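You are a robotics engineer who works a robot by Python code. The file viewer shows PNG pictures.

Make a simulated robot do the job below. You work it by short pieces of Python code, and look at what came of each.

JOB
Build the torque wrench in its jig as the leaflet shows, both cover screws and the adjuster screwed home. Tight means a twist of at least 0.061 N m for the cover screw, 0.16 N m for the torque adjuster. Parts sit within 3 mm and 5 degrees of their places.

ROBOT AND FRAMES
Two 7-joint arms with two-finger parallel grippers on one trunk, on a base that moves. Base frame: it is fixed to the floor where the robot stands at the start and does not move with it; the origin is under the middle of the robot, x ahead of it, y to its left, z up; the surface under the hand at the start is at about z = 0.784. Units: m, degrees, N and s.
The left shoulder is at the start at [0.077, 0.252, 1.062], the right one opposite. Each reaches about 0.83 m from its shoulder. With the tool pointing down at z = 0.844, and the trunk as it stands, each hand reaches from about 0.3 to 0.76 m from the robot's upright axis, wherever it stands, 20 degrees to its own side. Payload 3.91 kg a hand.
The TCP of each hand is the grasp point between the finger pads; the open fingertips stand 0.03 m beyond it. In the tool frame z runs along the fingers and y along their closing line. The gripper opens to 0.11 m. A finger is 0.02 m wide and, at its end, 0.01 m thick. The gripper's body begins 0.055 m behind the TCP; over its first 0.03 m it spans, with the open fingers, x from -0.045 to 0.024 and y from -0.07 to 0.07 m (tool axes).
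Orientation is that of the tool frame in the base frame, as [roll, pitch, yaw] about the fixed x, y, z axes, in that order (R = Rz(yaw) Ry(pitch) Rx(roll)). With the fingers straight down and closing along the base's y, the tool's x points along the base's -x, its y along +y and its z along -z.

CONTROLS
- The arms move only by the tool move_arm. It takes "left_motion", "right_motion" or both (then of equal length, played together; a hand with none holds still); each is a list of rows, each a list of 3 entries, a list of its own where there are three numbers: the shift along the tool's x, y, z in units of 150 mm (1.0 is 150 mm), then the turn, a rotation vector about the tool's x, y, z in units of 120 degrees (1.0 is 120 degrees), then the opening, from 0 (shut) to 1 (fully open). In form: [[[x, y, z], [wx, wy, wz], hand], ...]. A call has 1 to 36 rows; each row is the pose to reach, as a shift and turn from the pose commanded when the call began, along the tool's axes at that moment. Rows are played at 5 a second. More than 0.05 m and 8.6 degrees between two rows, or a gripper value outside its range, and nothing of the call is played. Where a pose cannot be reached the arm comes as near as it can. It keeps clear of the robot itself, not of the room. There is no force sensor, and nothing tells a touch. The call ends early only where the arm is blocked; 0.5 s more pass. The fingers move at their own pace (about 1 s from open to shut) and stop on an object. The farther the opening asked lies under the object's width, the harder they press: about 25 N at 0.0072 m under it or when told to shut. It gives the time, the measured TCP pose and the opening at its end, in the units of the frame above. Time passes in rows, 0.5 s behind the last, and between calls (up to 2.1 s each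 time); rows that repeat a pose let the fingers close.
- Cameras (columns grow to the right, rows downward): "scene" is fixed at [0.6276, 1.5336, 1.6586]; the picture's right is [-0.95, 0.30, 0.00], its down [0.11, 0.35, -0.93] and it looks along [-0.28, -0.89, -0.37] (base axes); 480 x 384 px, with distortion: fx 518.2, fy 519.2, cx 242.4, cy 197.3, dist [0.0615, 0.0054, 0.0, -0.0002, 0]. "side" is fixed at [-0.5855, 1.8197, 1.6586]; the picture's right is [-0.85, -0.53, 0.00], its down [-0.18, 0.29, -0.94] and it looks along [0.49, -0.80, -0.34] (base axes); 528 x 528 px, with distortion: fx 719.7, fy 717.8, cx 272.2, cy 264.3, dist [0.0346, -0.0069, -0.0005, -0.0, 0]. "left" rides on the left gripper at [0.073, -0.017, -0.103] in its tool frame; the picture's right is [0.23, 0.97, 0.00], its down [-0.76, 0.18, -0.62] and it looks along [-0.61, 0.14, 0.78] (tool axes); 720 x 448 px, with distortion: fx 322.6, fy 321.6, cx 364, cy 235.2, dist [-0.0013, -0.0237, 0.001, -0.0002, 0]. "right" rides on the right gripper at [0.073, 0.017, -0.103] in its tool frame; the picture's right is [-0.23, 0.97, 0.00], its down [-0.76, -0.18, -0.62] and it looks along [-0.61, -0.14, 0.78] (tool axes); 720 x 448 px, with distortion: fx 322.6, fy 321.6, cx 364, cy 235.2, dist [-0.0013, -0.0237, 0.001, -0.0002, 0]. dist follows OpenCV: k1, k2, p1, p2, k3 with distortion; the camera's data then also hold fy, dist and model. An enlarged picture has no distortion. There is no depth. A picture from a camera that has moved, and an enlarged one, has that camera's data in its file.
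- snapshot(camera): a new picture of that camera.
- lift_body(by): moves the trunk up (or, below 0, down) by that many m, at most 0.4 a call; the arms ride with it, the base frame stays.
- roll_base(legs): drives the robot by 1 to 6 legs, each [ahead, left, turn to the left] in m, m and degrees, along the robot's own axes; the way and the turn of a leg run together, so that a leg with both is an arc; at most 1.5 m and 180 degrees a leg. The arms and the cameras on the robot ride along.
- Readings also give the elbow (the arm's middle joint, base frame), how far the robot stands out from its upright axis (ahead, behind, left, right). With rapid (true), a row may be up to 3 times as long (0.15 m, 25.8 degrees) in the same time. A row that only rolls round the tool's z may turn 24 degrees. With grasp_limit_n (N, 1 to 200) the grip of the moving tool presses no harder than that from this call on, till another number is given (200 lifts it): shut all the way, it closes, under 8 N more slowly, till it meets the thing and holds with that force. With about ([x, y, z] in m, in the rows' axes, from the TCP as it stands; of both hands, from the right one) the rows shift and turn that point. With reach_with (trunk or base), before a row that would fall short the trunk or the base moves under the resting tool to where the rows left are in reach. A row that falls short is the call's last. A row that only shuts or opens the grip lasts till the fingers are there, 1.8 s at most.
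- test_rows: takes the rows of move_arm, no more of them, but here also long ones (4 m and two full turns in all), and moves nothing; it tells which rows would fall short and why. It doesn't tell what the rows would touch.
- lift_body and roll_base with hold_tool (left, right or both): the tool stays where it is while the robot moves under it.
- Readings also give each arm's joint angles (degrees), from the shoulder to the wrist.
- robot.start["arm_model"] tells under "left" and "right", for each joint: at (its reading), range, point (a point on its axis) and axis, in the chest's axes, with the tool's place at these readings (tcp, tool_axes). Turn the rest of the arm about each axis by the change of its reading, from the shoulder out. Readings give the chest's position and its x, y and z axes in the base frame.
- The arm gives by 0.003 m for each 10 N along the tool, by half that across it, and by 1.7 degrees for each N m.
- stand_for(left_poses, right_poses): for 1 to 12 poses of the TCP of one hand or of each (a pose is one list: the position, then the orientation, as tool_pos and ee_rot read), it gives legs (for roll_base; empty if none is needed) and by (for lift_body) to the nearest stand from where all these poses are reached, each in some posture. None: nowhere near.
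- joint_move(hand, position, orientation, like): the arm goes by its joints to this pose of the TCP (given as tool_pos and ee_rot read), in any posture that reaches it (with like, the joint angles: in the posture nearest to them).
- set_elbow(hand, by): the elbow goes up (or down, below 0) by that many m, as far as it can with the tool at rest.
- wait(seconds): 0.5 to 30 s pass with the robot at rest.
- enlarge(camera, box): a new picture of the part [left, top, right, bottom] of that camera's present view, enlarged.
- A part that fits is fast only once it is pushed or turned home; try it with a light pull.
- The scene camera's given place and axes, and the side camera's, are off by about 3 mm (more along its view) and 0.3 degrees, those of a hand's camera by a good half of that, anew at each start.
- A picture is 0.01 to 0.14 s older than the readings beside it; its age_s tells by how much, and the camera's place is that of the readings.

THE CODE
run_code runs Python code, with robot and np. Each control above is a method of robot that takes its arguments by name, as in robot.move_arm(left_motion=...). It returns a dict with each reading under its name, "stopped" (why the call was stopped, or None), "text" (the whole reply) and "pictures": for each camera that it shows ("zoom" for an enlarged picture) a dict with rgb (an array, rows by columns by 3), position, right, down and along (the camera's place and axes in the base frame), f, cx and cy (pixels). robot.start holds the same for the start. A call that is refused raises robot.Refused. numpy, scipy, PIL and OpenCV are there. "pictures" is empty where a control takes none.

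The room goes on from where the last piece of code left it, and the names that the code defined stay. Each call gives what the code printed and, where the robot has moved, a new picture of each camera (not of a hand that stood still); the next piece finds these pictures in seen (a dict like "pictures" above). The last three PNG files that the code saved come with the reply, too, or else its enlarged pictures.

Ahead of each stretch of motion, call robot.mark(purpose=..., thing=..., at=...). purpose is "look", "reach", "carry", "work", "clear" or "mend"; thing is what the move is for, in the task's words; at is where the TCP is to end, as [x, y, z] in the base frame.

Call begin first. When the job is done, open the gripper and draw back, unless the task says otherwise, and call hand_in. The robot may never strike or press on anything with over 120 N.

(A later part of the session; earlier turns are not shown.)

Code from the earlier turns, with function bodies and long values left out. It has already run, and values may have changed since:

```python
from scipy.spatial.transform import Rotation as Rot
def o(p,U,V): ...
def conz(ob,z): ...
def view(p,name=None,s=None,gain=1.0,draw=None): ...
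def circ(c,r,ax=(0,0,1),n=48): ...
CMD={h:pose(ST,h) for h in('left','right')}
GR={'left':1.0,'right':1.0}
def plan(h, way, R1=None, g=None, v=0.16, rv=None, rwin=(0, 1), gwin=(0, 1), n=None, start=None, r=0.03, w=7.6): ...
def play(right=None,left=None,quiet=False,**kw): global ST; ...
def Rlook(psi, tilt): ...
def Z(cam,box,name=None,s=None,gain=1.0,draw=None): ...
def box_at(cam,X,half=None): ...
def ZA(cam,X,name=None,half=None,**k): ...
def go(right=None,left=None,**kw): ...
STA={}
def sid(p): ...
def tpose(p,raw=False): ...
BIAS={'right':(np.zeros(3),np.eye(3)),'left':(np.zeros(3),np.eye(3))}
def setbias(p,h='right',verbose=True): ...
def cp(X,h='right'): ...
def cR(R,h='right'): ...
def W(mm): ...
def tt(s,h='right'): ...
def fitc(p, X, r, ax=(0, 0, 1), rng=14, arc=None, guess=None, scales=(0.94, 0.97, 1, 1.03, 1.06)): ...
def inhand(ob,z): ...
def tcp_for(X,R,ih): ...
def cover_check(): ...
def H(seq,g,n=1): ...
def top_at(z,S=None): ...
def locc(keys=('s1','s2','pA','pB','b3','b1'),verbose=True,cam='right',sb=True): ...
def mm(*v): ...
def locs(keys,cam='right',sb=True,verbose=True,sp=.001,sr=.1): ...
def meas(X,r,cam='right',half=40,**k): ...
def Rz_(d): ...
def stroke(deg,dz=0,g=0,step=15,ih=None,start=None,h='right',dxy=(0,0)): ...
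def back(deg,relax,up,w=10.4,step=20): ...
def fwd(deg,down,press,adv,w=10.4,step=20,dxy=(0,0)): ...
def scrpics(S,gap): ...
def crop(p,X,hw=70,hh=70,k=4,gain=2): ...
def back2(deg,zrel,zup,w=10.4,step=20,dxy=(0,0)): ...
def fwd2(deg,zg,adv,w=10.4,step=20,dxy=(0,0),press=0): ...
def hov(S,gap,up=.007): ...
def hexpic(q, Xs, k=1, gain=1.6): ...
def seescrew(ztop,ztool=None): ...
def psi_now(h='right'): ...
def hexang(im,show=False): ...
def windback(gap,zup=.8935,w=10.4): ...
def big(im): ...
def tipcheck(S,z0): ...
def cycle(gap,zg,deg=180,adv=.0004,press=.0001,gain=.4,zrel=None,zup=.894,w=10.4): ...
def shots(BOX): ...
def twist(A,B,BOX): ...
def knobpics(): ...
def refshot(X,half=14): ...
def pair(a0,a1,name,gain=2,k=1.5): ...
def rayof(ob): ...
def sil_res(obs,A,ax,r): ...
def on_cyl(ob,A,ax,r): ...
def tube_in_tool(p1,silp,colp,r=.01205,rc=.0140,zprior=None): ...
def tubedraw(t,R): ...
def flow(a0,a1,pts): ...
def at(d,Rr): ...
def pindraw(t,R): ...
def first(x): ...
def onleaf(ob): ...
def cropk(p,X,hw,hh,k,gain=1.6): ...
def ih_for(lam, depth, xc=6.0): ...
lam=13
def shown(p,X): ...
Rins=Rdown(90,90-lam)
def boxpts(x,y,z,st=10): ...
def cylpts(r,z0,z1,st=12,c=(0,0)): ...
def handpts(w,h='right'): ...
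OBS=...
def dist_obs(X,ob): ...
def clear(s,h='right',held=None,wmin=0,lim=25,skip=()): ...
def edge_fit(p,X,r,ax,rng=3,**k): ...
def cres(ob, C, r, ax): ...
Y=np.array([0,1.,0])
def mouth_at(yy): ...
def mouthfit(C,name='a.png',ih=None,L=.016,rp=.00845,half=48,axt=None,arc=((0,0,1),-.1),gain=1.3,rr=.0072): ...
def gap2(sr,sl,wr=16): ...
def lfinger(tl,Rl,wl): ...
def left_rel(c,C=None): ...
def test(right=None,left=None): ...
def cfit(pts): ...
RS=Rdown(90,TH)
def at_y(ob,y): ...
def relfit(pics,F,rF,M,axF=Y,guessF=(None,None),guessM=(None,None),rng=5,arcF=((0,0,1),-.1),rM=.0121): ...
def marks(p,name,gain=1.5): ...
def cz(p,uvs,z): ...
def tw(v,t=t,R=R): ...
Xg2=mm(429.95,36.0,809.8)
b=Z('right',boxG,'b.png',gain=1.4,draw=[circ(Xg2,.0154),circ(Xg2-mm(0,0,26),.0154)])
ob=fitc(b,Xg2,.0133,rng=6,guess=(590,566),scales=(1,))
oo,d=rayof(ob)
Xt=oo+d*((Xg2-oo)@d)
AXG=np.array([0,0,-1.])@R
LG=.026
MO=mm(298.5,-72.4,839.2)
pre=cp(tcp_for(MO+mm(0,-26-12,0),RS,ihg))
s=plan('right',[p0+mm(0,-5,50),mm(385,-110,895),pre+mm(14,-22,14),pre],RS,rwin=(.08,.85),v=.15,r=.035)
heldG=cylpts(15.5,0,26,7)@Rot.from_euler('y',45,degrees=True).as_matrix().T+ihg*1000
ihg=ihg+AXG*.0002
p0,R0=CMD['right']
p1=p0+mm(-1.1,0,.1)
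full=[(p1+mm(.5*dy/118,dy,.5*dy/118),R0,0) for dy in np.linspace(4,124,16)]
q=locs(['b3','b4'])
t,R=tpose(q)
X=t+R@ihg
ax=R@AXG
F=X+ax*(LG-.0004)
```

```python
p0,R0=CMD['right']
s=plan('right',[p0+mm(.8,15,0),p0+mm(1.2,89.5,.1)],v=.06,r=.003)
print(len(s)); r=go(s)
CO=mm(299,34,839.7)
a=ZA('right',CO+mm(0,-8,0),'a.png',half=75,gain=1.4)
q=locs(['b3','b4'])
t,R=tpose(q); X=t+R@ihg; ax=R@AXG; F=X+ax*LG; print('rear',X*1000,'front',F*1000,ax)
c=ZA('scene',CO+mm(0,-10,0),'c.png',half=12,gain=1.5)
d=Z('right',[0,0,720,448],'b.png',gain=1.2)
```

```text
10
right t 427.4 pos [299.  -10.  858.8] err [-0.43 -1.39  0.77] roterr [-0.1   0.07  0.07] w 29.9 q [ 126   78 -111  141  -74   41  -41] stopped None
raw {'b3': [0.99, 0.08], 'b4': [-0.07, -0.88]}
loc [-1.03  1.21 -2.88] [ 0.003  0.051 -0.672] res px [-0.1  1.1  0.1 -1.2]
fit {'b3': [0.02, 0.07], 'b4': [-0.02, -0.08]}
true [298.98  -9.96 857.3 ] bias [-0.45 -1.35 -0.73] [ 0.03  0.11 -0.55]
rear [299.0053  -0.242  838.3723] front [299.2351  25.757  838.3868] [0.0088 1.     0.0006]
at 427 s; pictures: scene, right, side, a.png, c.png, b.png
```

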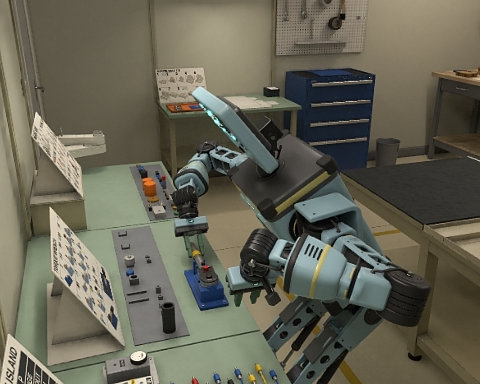

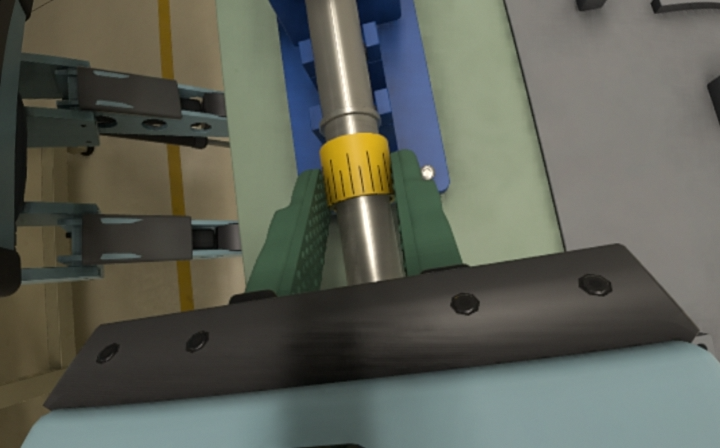

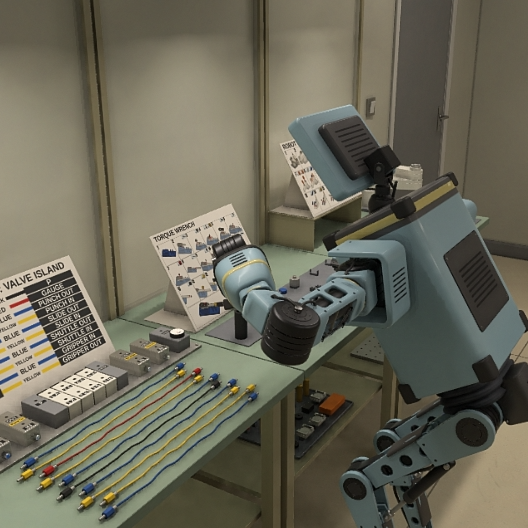

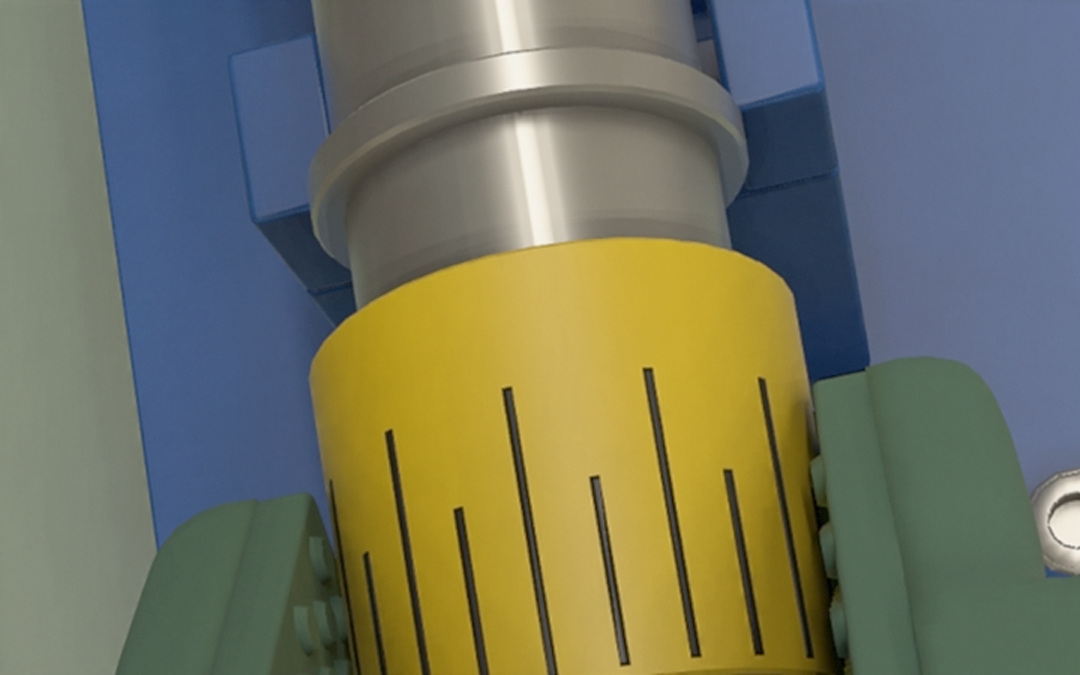

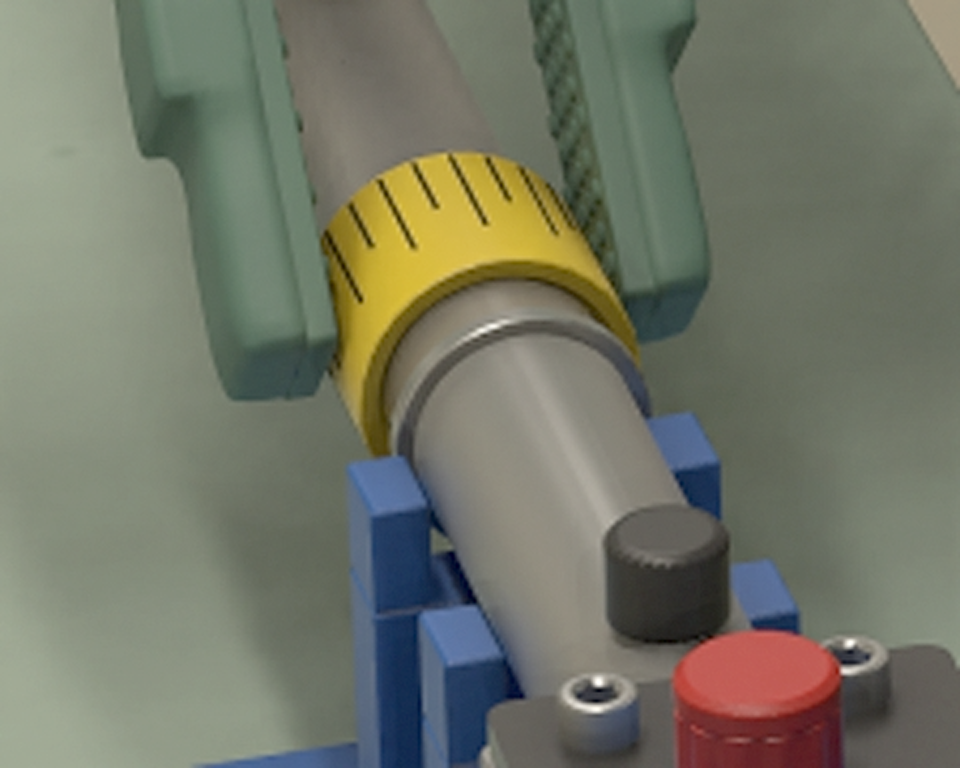

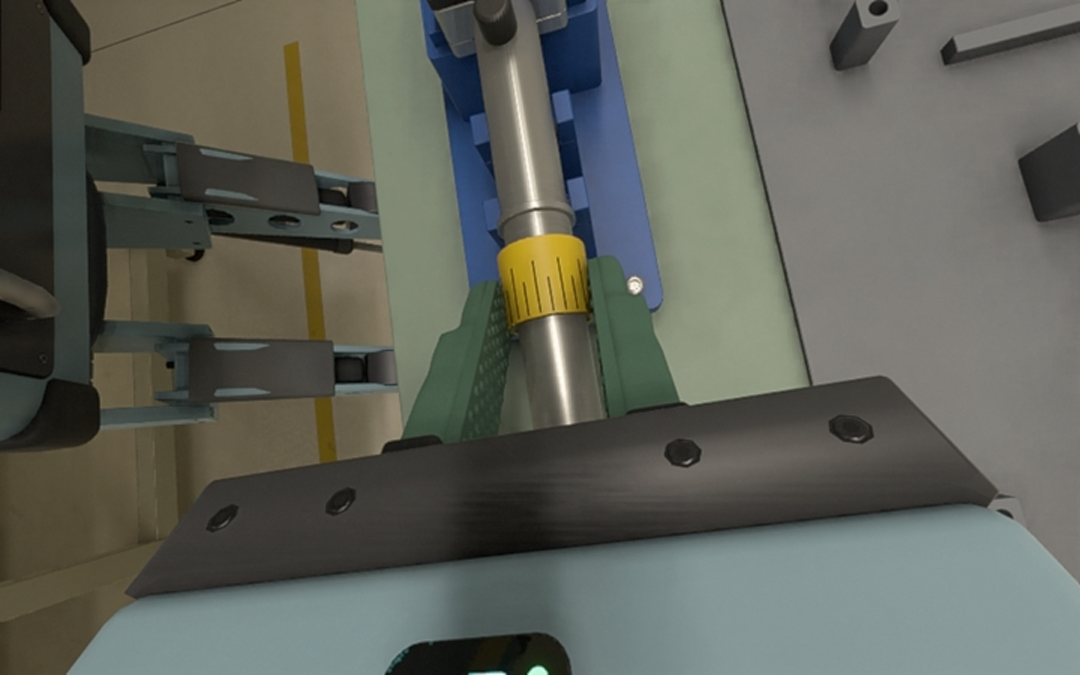

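```python
STA.pop(sid(q),None)
t,R=tpose(a); X=t+R@ihg; ax=R@AXG
cj=on_cyl(o(a,560,106),X,ax,.0121); rf=on_cyl(o(a,600,239),X,ax,.0155); print(cj*1000,rf*1000,(X+ax*LG)*1000)
gap=(cj[1]-rf[1])*1000-.4; print('gap',gap)
boxR=box_at('right',CO+mm(0,-8,0),75); a0=a
p0,R0=CMD['right']; PH=p0+mm(0,gap,0)
robot.mark(purpose='work',thing='scale ring',at=[float(v) for v in PH])
r=go([(p0+mm(0,2.5,0),R0,0),(p0+mm(0,gap-2,0),R0,0),(PH,R0,0),(PH+mm(0,2,-.65),R0,0),(PH+mm(0,3.5,-1.15),R0,0)])
a=Z('right',boxR,'a.png',gain=1.4)
c=ZA('scene',CO+mm(0,-10,0),'c.png',half=12,gain=1.5)
```

```text
[304.0846  34.2504 852.6054] [305.4679  24.2807 855.7228] [299.878   24.5578 841.2657]
gap 9.569747094353074
right t 428.7 pos [299.6  -1.1 858.6] err [ 0.17 -5.56  1.72] roterr [-0.2   0.14  0.04] w 29.9 q [ 126   76 -111  142  -77   40  -38] stopped None
at 429 s; pictures: scene, right, side, a.png, c.png
```

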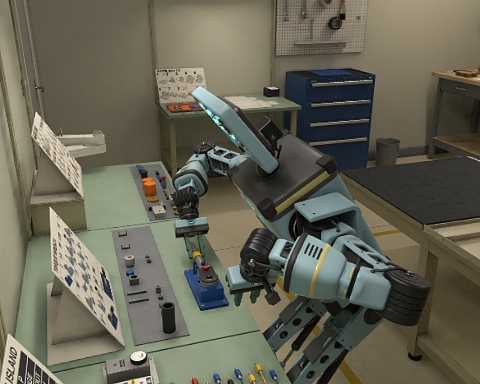

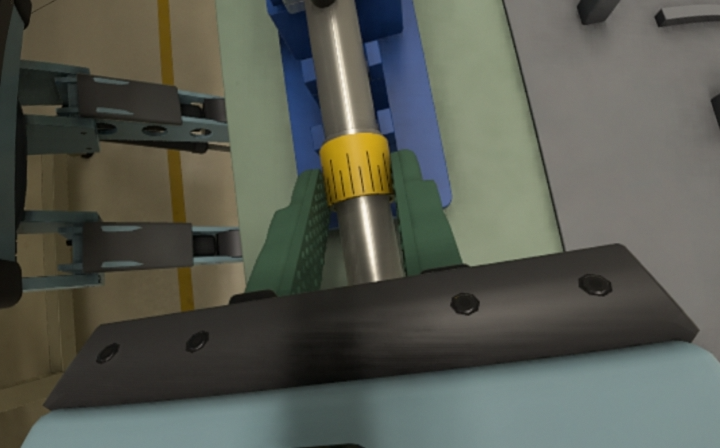

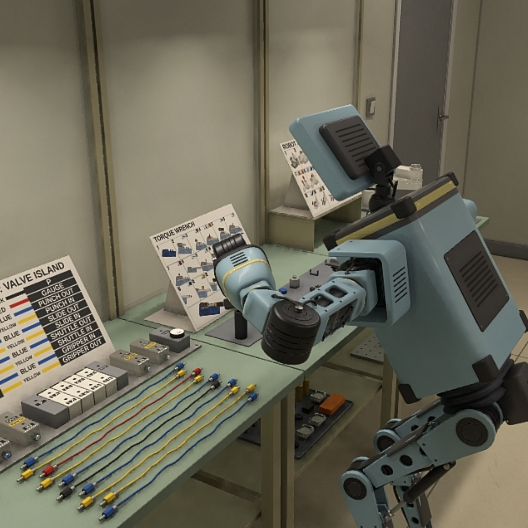

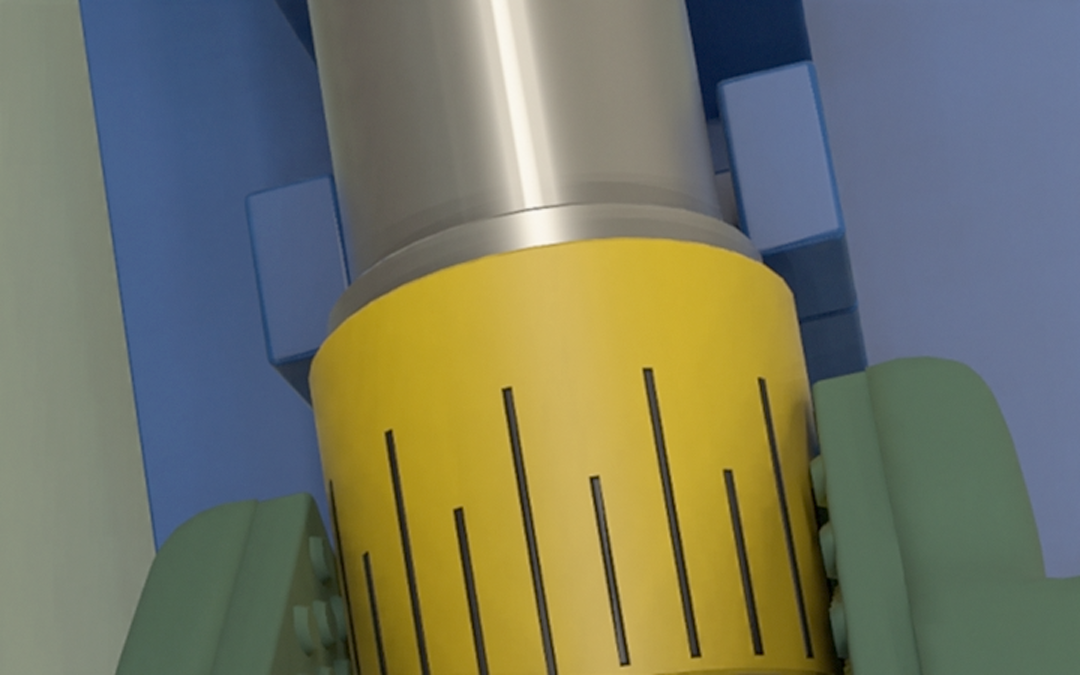

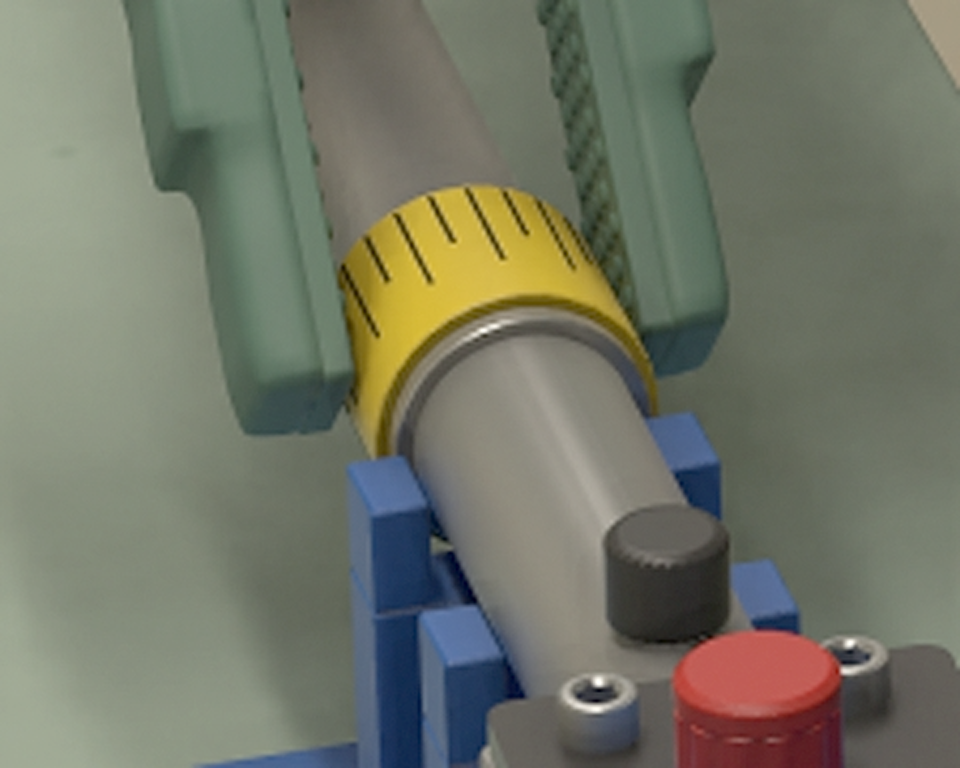

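```python
r=go([(PH+mm(0,4.6,-1.5),R0,0),(PH+mm(0,5.6,-1.85),R0,0)])
a1=Z('right',boxR,None); c1=refshot(mm(299,90,850),16)
r=go([(PH+mm(0,2.5,-.8),R0,0),(PH+mm(0,-.5,0),R0,0),(PH+mm(0,-2.2,.55),R0,0)])
a2=Z('right',boxR,None); c2=refshot(mm(299,90,850),16)
pair(a1,a2,'a.png',gain=1.2,k=1.2); pair(c1,c2,'c.png',gain=1.5,k=1.6)
flow(c1,c2,{'pin':mm(299,101,861),'knob':mm(299,141,866),'ring':mm(299,20,855),'fork':mm(313.5,44,842)})
```

```text
right t 429.4 pos [299.6  -1.  858.6] err [ 0.17 -7.56  2.42] roterr [-0.4  0.  -0.1] w 29.9 q [ 126   76 -110  142  -77   40  -37] stopped None
right t 430.2 pos [299.7  -1.2 858.5] err [ 0.27  0.04 -0.08] roterr [-0.3   0.07  0.17] w 29.9 q [ 126   77 -110  142  -77   40  -38] stopped None
{'pin': [0.10000000149011612, -0.0], 'knob': [-0.0, 0.0], 'ring': [-0.10000000149011612, 0.0], 'fork': [-0.0, -0.10000000149011612]}
at 430 s; pictures: scene, side, a.png, c.png
```

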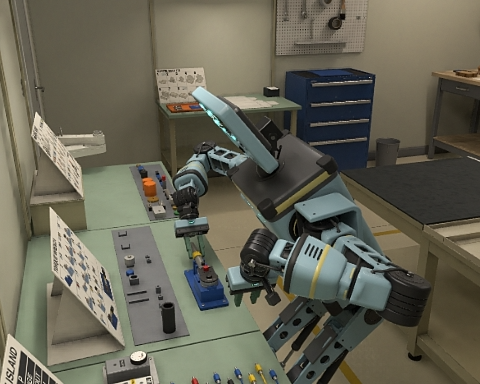

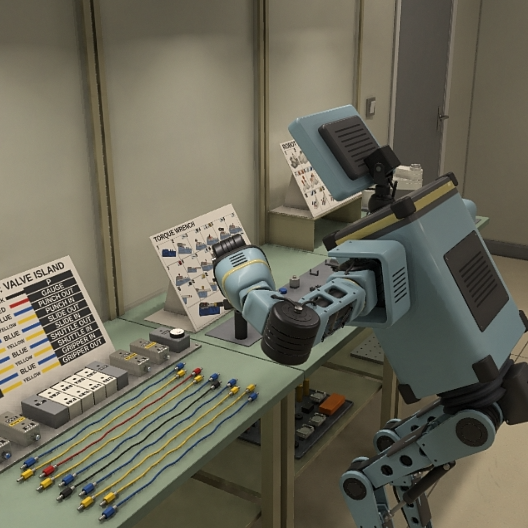

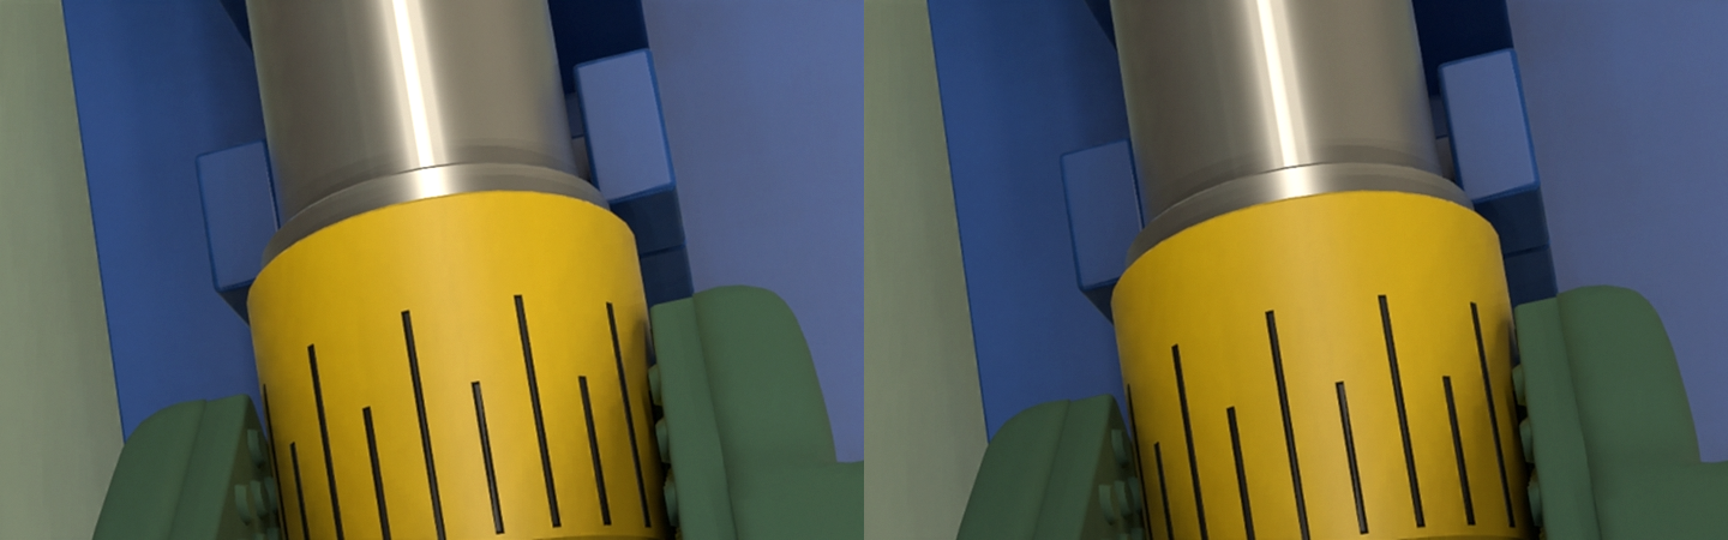

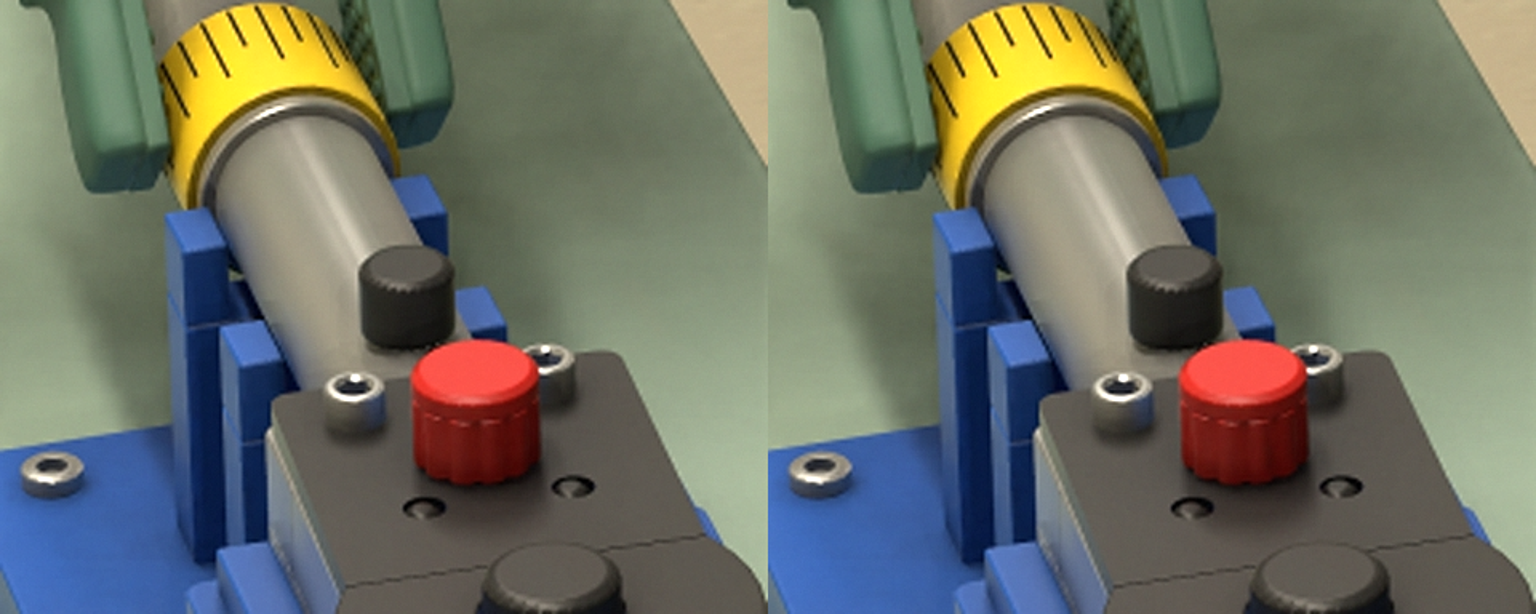

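```python
r=go([(PH+mm(0,-3,.75),R0,0),(PH+mm(0,-3.7,.95),R0,0)])
a3=Z('right',boxR,None); c3=refshot(mm(299,90,850),16)
pair(a2,a3,'a.png',gain=1.2,k=1.2); pair(c2,c3,'c.png',gain=1.5,k=1.6)
flow(c2,c3,{'pin':mm(299,101,861),'knob':mm(299,141,866),'ring':mm(299,20,855),'fork':mm(313.5,44,842)})
```

```text
right t 430.8 pos [299.7  -1.2 858.7] err [ 0.27  1.54 -0.28] roterr [-0.1  -0.07  0.03] w 29.9 q [ 126   77 -110  142  -77   40  -38] stopped None
{'pin': [0.10000000149011612, -0.0], 'knob': [-0.0, -0.0], 'ring': [-0.0, -1.2999999523162842], 'fork': [-0.20000000298023224, -0.30000001192092896]}
at 431 s; pictures: scene, side, a.png, c.png
```

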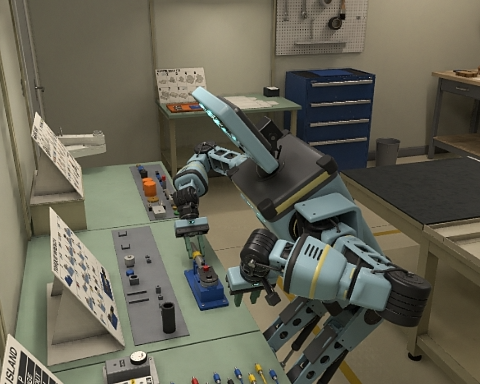

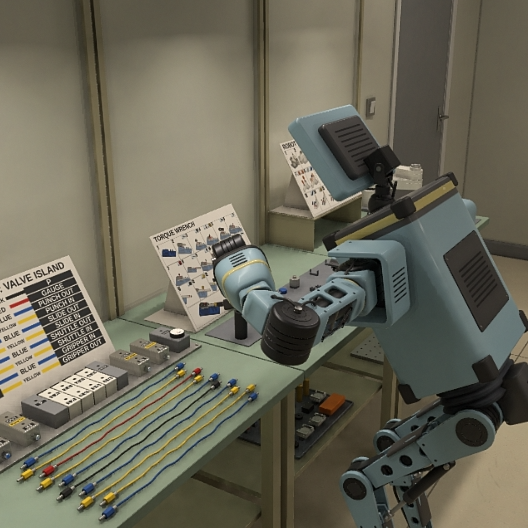

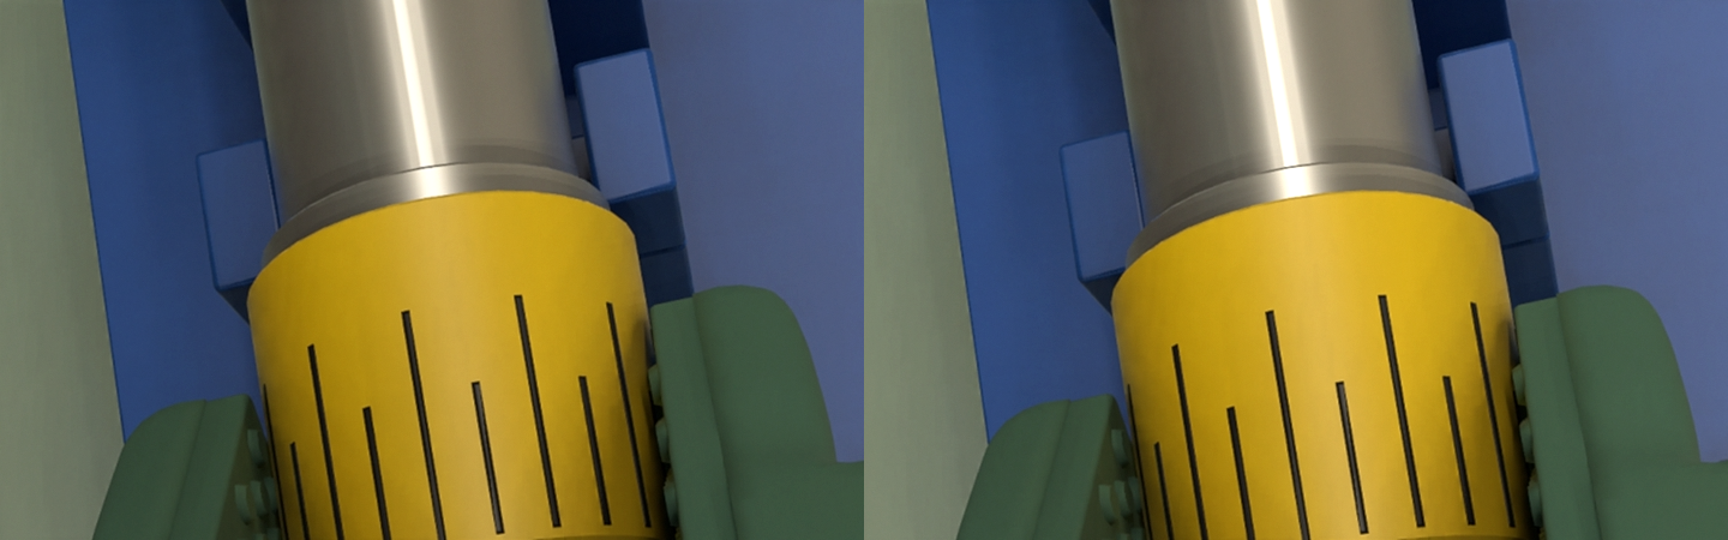

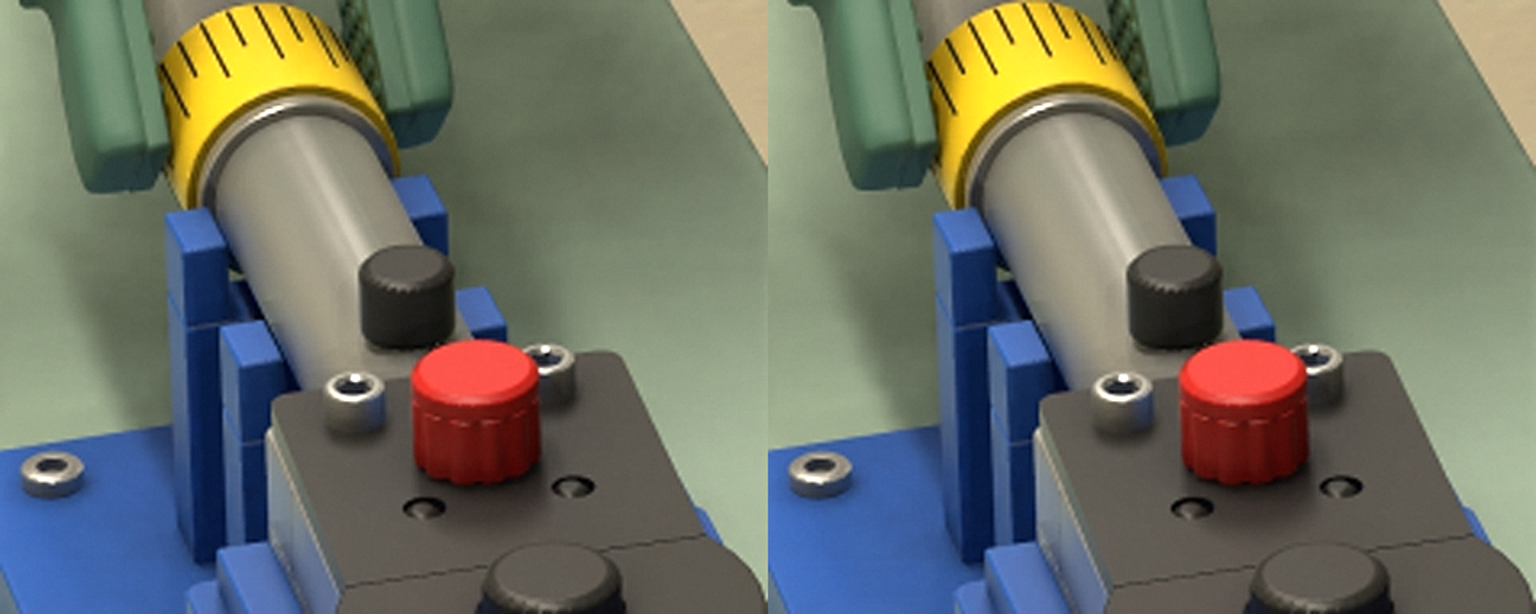

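```python
pn=PH+mm(0,-.8,0)
robot.mark(purpose='clear',thing='scale ring',at=[float(v) for v in pn+mm(0,-10,40)])
r=go([(PH+mm(0,-2,.4),R0,0),(pn,R0,0),(pn,R0,W(40)),(pn+mm(0,-1,5),R0,W(41)),(pn+mm(0,-4,20),R0,W(42)),(pn+mm(4,-6,40),R0,W(44))])
Xv=mm(449.2,313.9,863.8); ihv=ih_for(lam,25,3.0)
Rp=Rlook(205,lam); pk=tcp_for(Xv,Rp,ihv); pre=pk+mm(0,0,42)
OBS['tube']=('box',283,315,-73,117,856)
p0,R0=CMD['right']
s=plan('right',[p0+mm(40,20,45),pre+mm(-15,-60,22),pre],Rp,g=W(48),rwin=(0,.88),gwin=(0,.4),v=.17,r=.04)
print(len(s),tt(s+plan('right',[pk],start=s[-1]))); clear(s); print(gap2(s,[(*CMD['left'],GR['left'])])[-5:])
robot.mark(purpose='reach',thing='grip sleeve',at=[float(v) for v in pk])
r=go(s)
a=ZA('right',Xv-mm(0,0,10),'a.png',half=70,gain=2.2,draw=[circ(Xv,.01336),circ(Xv,.0178),circ(Xv-mm(0,0,80),.0178)])
c=ZA('scene',mm(299,20,845),'c.png',half=22,gain=1.5)
```

```text
right t 432.8 pos [304.   -6.5 900.1] err [ 0.57 -0.66  2.07] roterr [-0.3   0.07  0.07] w 43.7 q [ 130   78 -105  142  -69   46  -38] stopped None
21 OK
{('fing', 'tube'): (16.4, 0), ('fing', 'sleeve'): (16.7, 20)}
[174, 155, 140, 130, 127]
right t 437.5 pos [445.9 312.2 910.9] err [ 0.27 -0.04 -0.29] roterr [-0.35  0.06  0.13] w 48.0 q [ 138   -8 -101   82  -84   74 -115] stopped None
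at 437 s; pictures: scene, right, side, a.png, c.png
```

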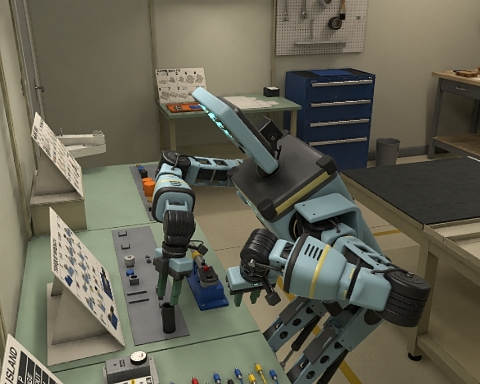

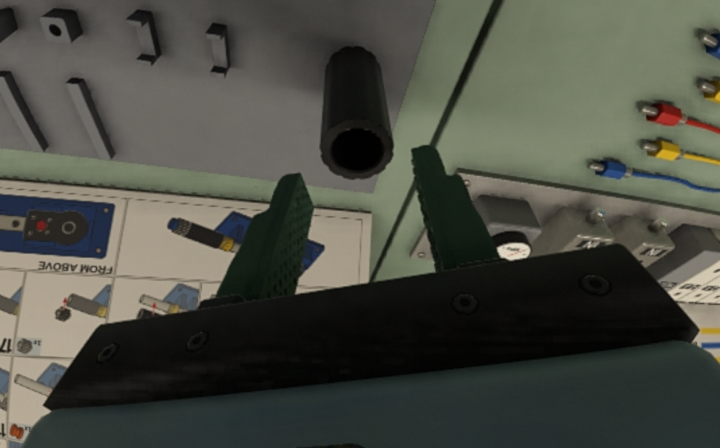

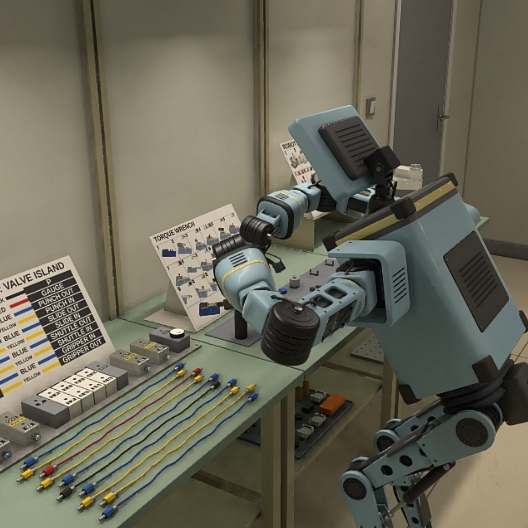

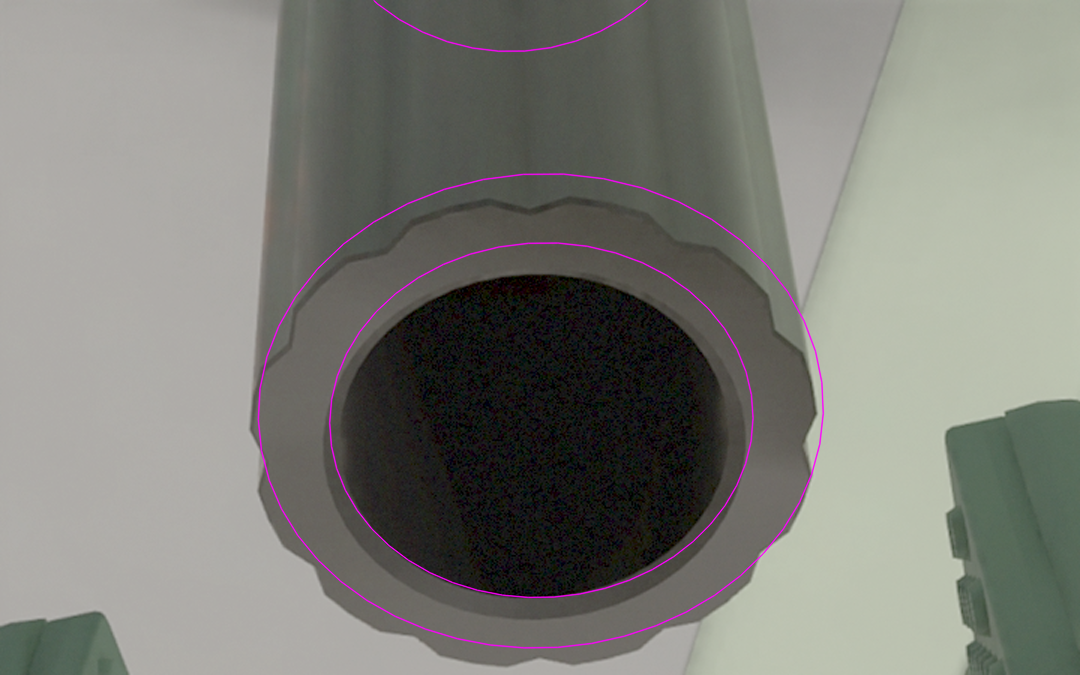

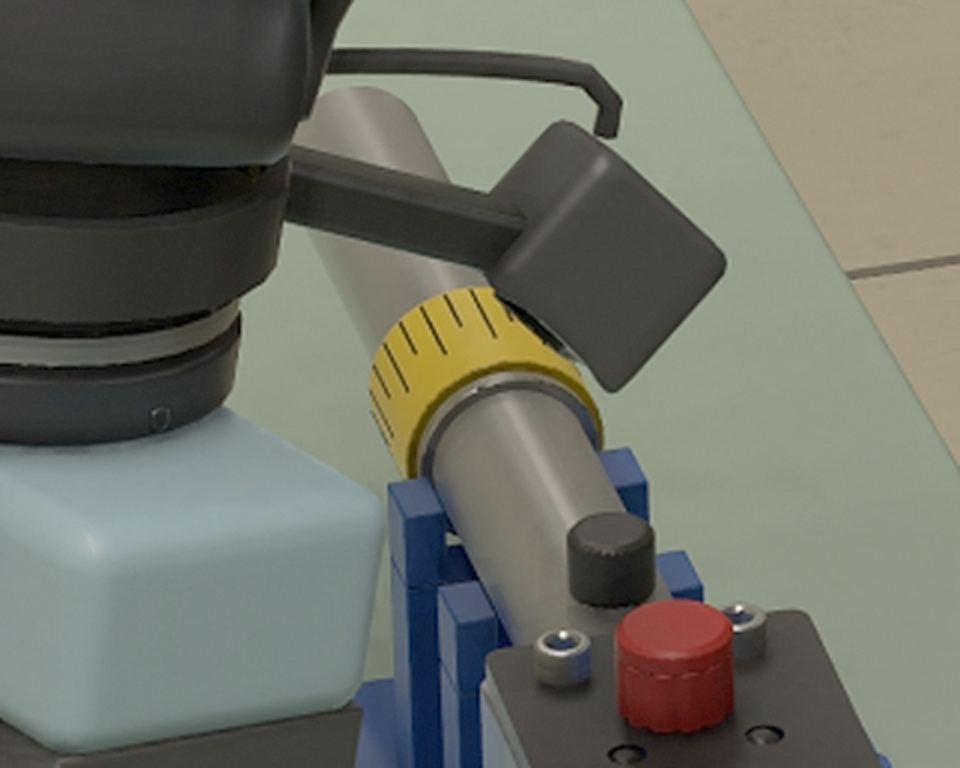

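```python
ob=fitc(a,Xv,.01336,rng=5,guess=(535,445),scales=(1,)); print(a['lastfit'])
Xv=conz(ob,Xv[2]); print(Xv*1000); setbias(a)
pk=tcp_for(Xv,Rp,ihv)
s=H(plan('right',[cp(pk)+mm(0,0,28),cp(pk)],cR(Rp),g=W(43),n=6,r=.01),W(43),1)
r=go(s)
a=ZA('right',Xv-mm(0,0,12),'a.png',half=85,gain=2.2,draw=[circ(Xv,.01336),circ(Xv,.0178),circ(Xv-mm(0,0,80),.0178)])
```

```text
(2.72, 13.36, array([-4.5, 15. ]))
[450.958  313.8177 863.8   ]
true [446.24 311.95 911.84] bias [ 0.61 -0.29  0.65] [-0.3   0.12  0.09]
right t 439.6 pos [445.6 312.9 868.5] err [-1.18  0.46 -0.04] roterr [ 0.   -0.07  0.24] w 43.6 q [ 135   -8 -106   83  -87   69 -113] stopped None
at 440 s; pictures: scene, right, side, a.png
```

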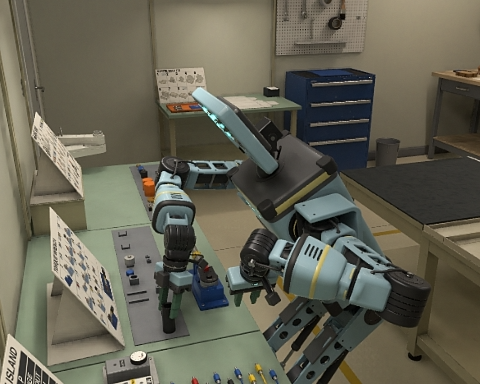

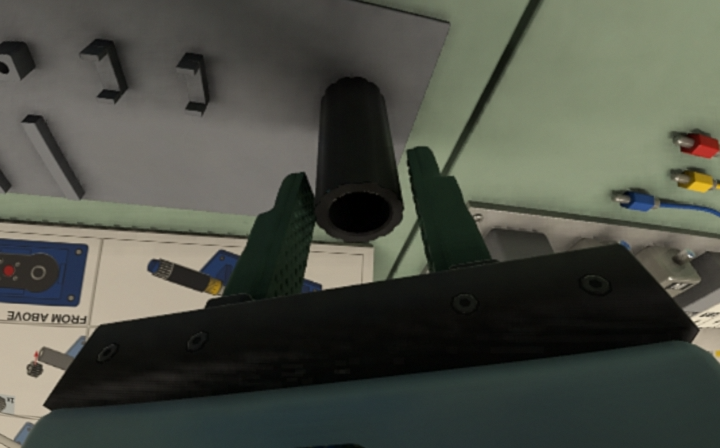

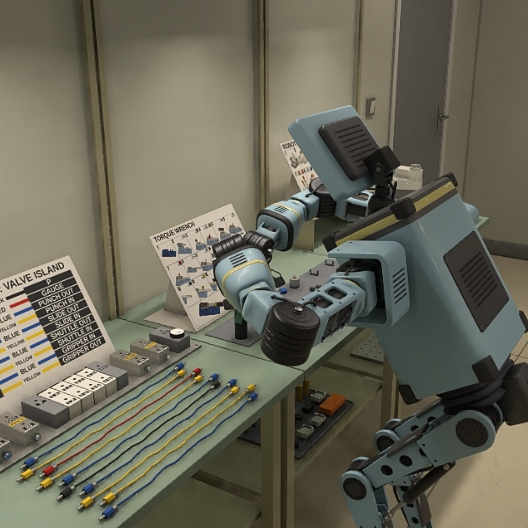

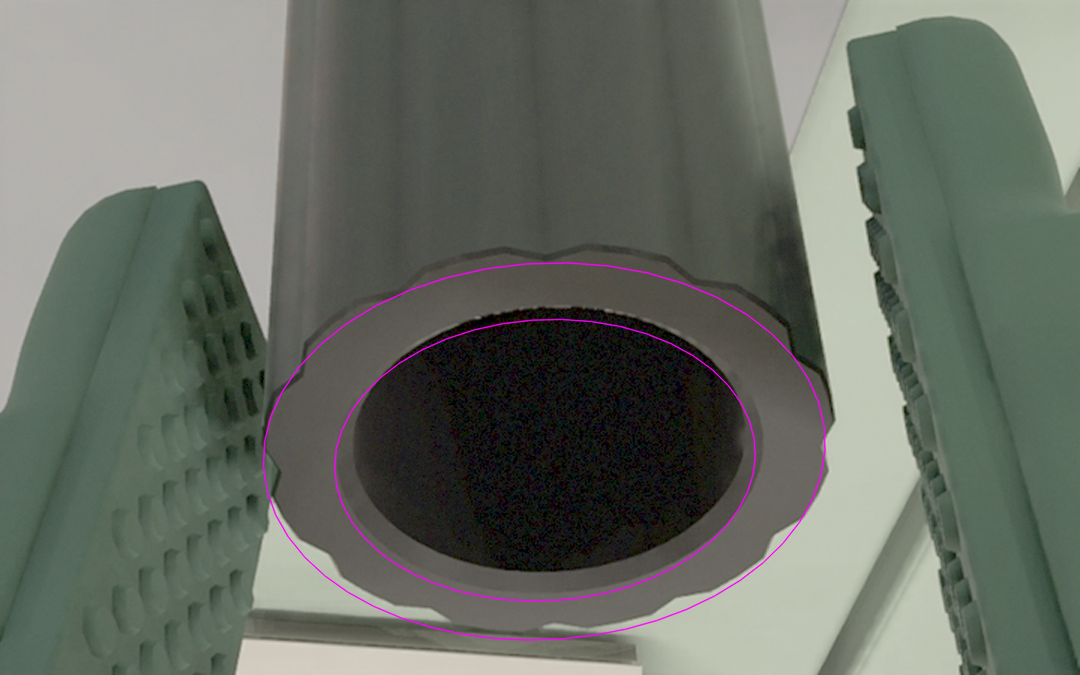

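```python
ob=fitc(a,Xv,.01336,rng=5,guess=(549,449),scales=(1,)); print(inhand(ob,Xv[2])*1000)
p0,R0=CMD['right']
r=play([(p0,R0,0),(p0,R0,0)])
a=Z('right',[280,60,440,250],None)
ob=fitc(a,Xv,.01336,rng=12,scales=(1,)); print(a['lastfit'])
t,R=tpose(a); Xt=conz(ob,Xv[2]); ihv=(Xt-t)@R; AXV=np.array([0,0,-1.])@R; LV=.080; print(ihv*1000,AXV)
view(a,'a.png',gain=2.2,draw=[circ(Xt,.01336),circ(Xt,.0178),circ(Xt-mm(0,0,80),.0178)])
BIAS['right']=(mm(-.7,-.9,.1),np.eye(3))
pre=cp(tcp_for(MO+mm(0,-80-16,0),Rins,ihv))
del OBS['sleeve']
s=plan('right',[p0+mm(-3,-12,70),mm(425,60,960),mm(385,-170,925),pre+mm(12,-16,18),pre],Rins,rwin=(.1,.85),v=.17,r=.045)
heldV=cylpts(18,0,80,8)@Rot.from_euler('y',lam,degrees=True).as_matrix().T+ihv*1000
clear(s,held=heldV,wmin=35); print(len(s),tt(s),tt(s+plan('right',[pre+mm(0,100,0)],start=s[-1])))
```

```text
[-1.45    0.1365  6.1276]
right t 440.4 pos [447.1 311.2 868.9] err [ 0.32 -1.24  0.36] roterr [-0.09 -0.11  0.21] w 34.8 q [ 135   -8 -106   83  -87   69 -114] stopped None
(2.94, 13.36, array([ 1.4, -3.9]))
[-2.5889 -0.2204  6.5644] [ 0.2289 -0.0029  0.9734]
{('held', 'table'): (5.3, 0), ('held', 'tube'): (14.5, 25)}
26 OK OK
at 440 s; pictures: scene, right, side, a.png
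```

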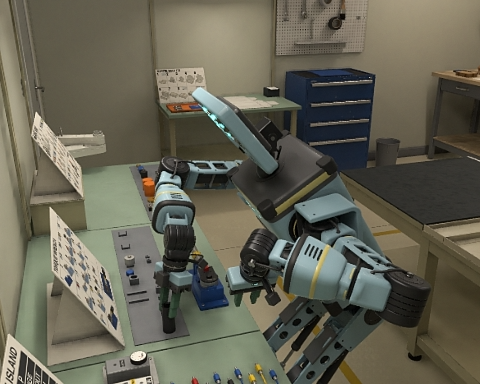

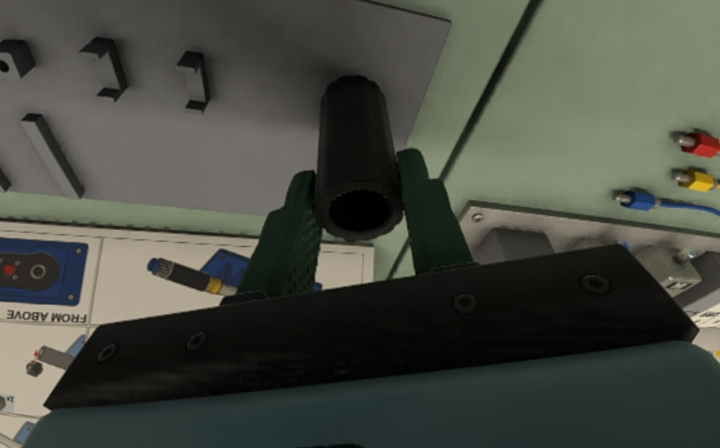

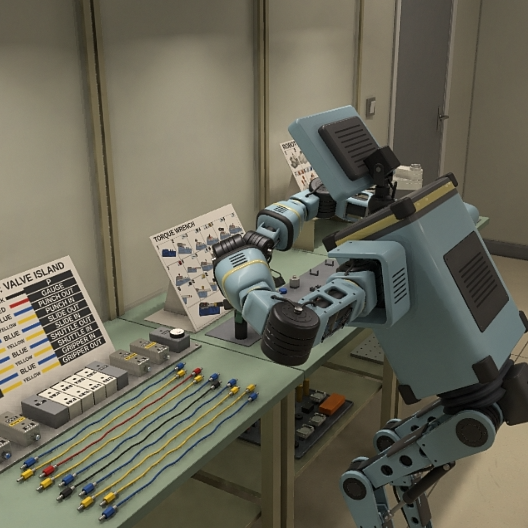

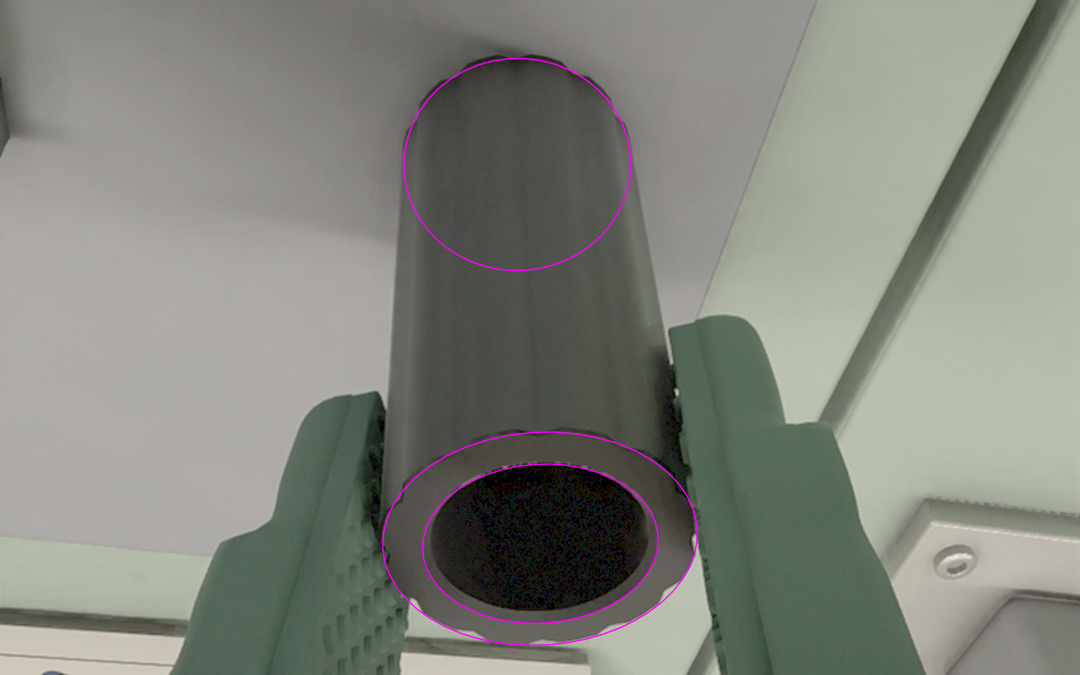

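```python
robot.mark(purpose='carry',thing='grip sleeve',at=[float(v) for v in pre+mm(0,96,0)])
r=play(s)
q=locs(['b3','gstand'])
t,R=tpose(q); X=t+R@ihv; ax=R@AXV; F=X+ax*LV; print('rear',X*1000,'front',F*1000,ax)
a=Z('right',[295,35,415,130],'a.png',gain=1.8,draw=[circ(F-ax*.0004,.0178,ax),circ(MO+mm(0,.4,0),.0121,Y)])
c=ZA('scene',MO+mm(0,-45,0),'c.png',half=16,gain=1.8,draw=[circ(X,.0178,ax),circ(F,.0178,ax),circ(F,.01336,ax),circ(MO+mm(0,.4,0),.0121,Y)])
```

```text
right t 445.9 pos [ 299.8 -174.5  843. ] err [ 0.38 -1.19 -0.1 ] roterr [-0.   0.  -0.1] w 34.8 q [  96   94  -98  110  -12   67 -120] stopped None
raw {'b3': [1.0, -0.13], 'gstand': [1.09, -0.0]}
loc [-0.91  0.07  0.03] [0.001 0.024 0.019] res px [-0.1 -0.   0.   0.1]
fit {'b3': [0.01, -0.01], 'gstand': [0.01, 0.01]}
true [ 298.95 -174.25  842.7 ] bias [-0.47 -0.94 -0.4 ] [0.05 0.05 0.15]
rear [ 298.7086 -168.4379  838.7052] front [298.2617 -88.4401 839.0956] [-0.0056  1.      0.0049]
at 446 s; pictures: scene, right, side, a.png, c.png
```

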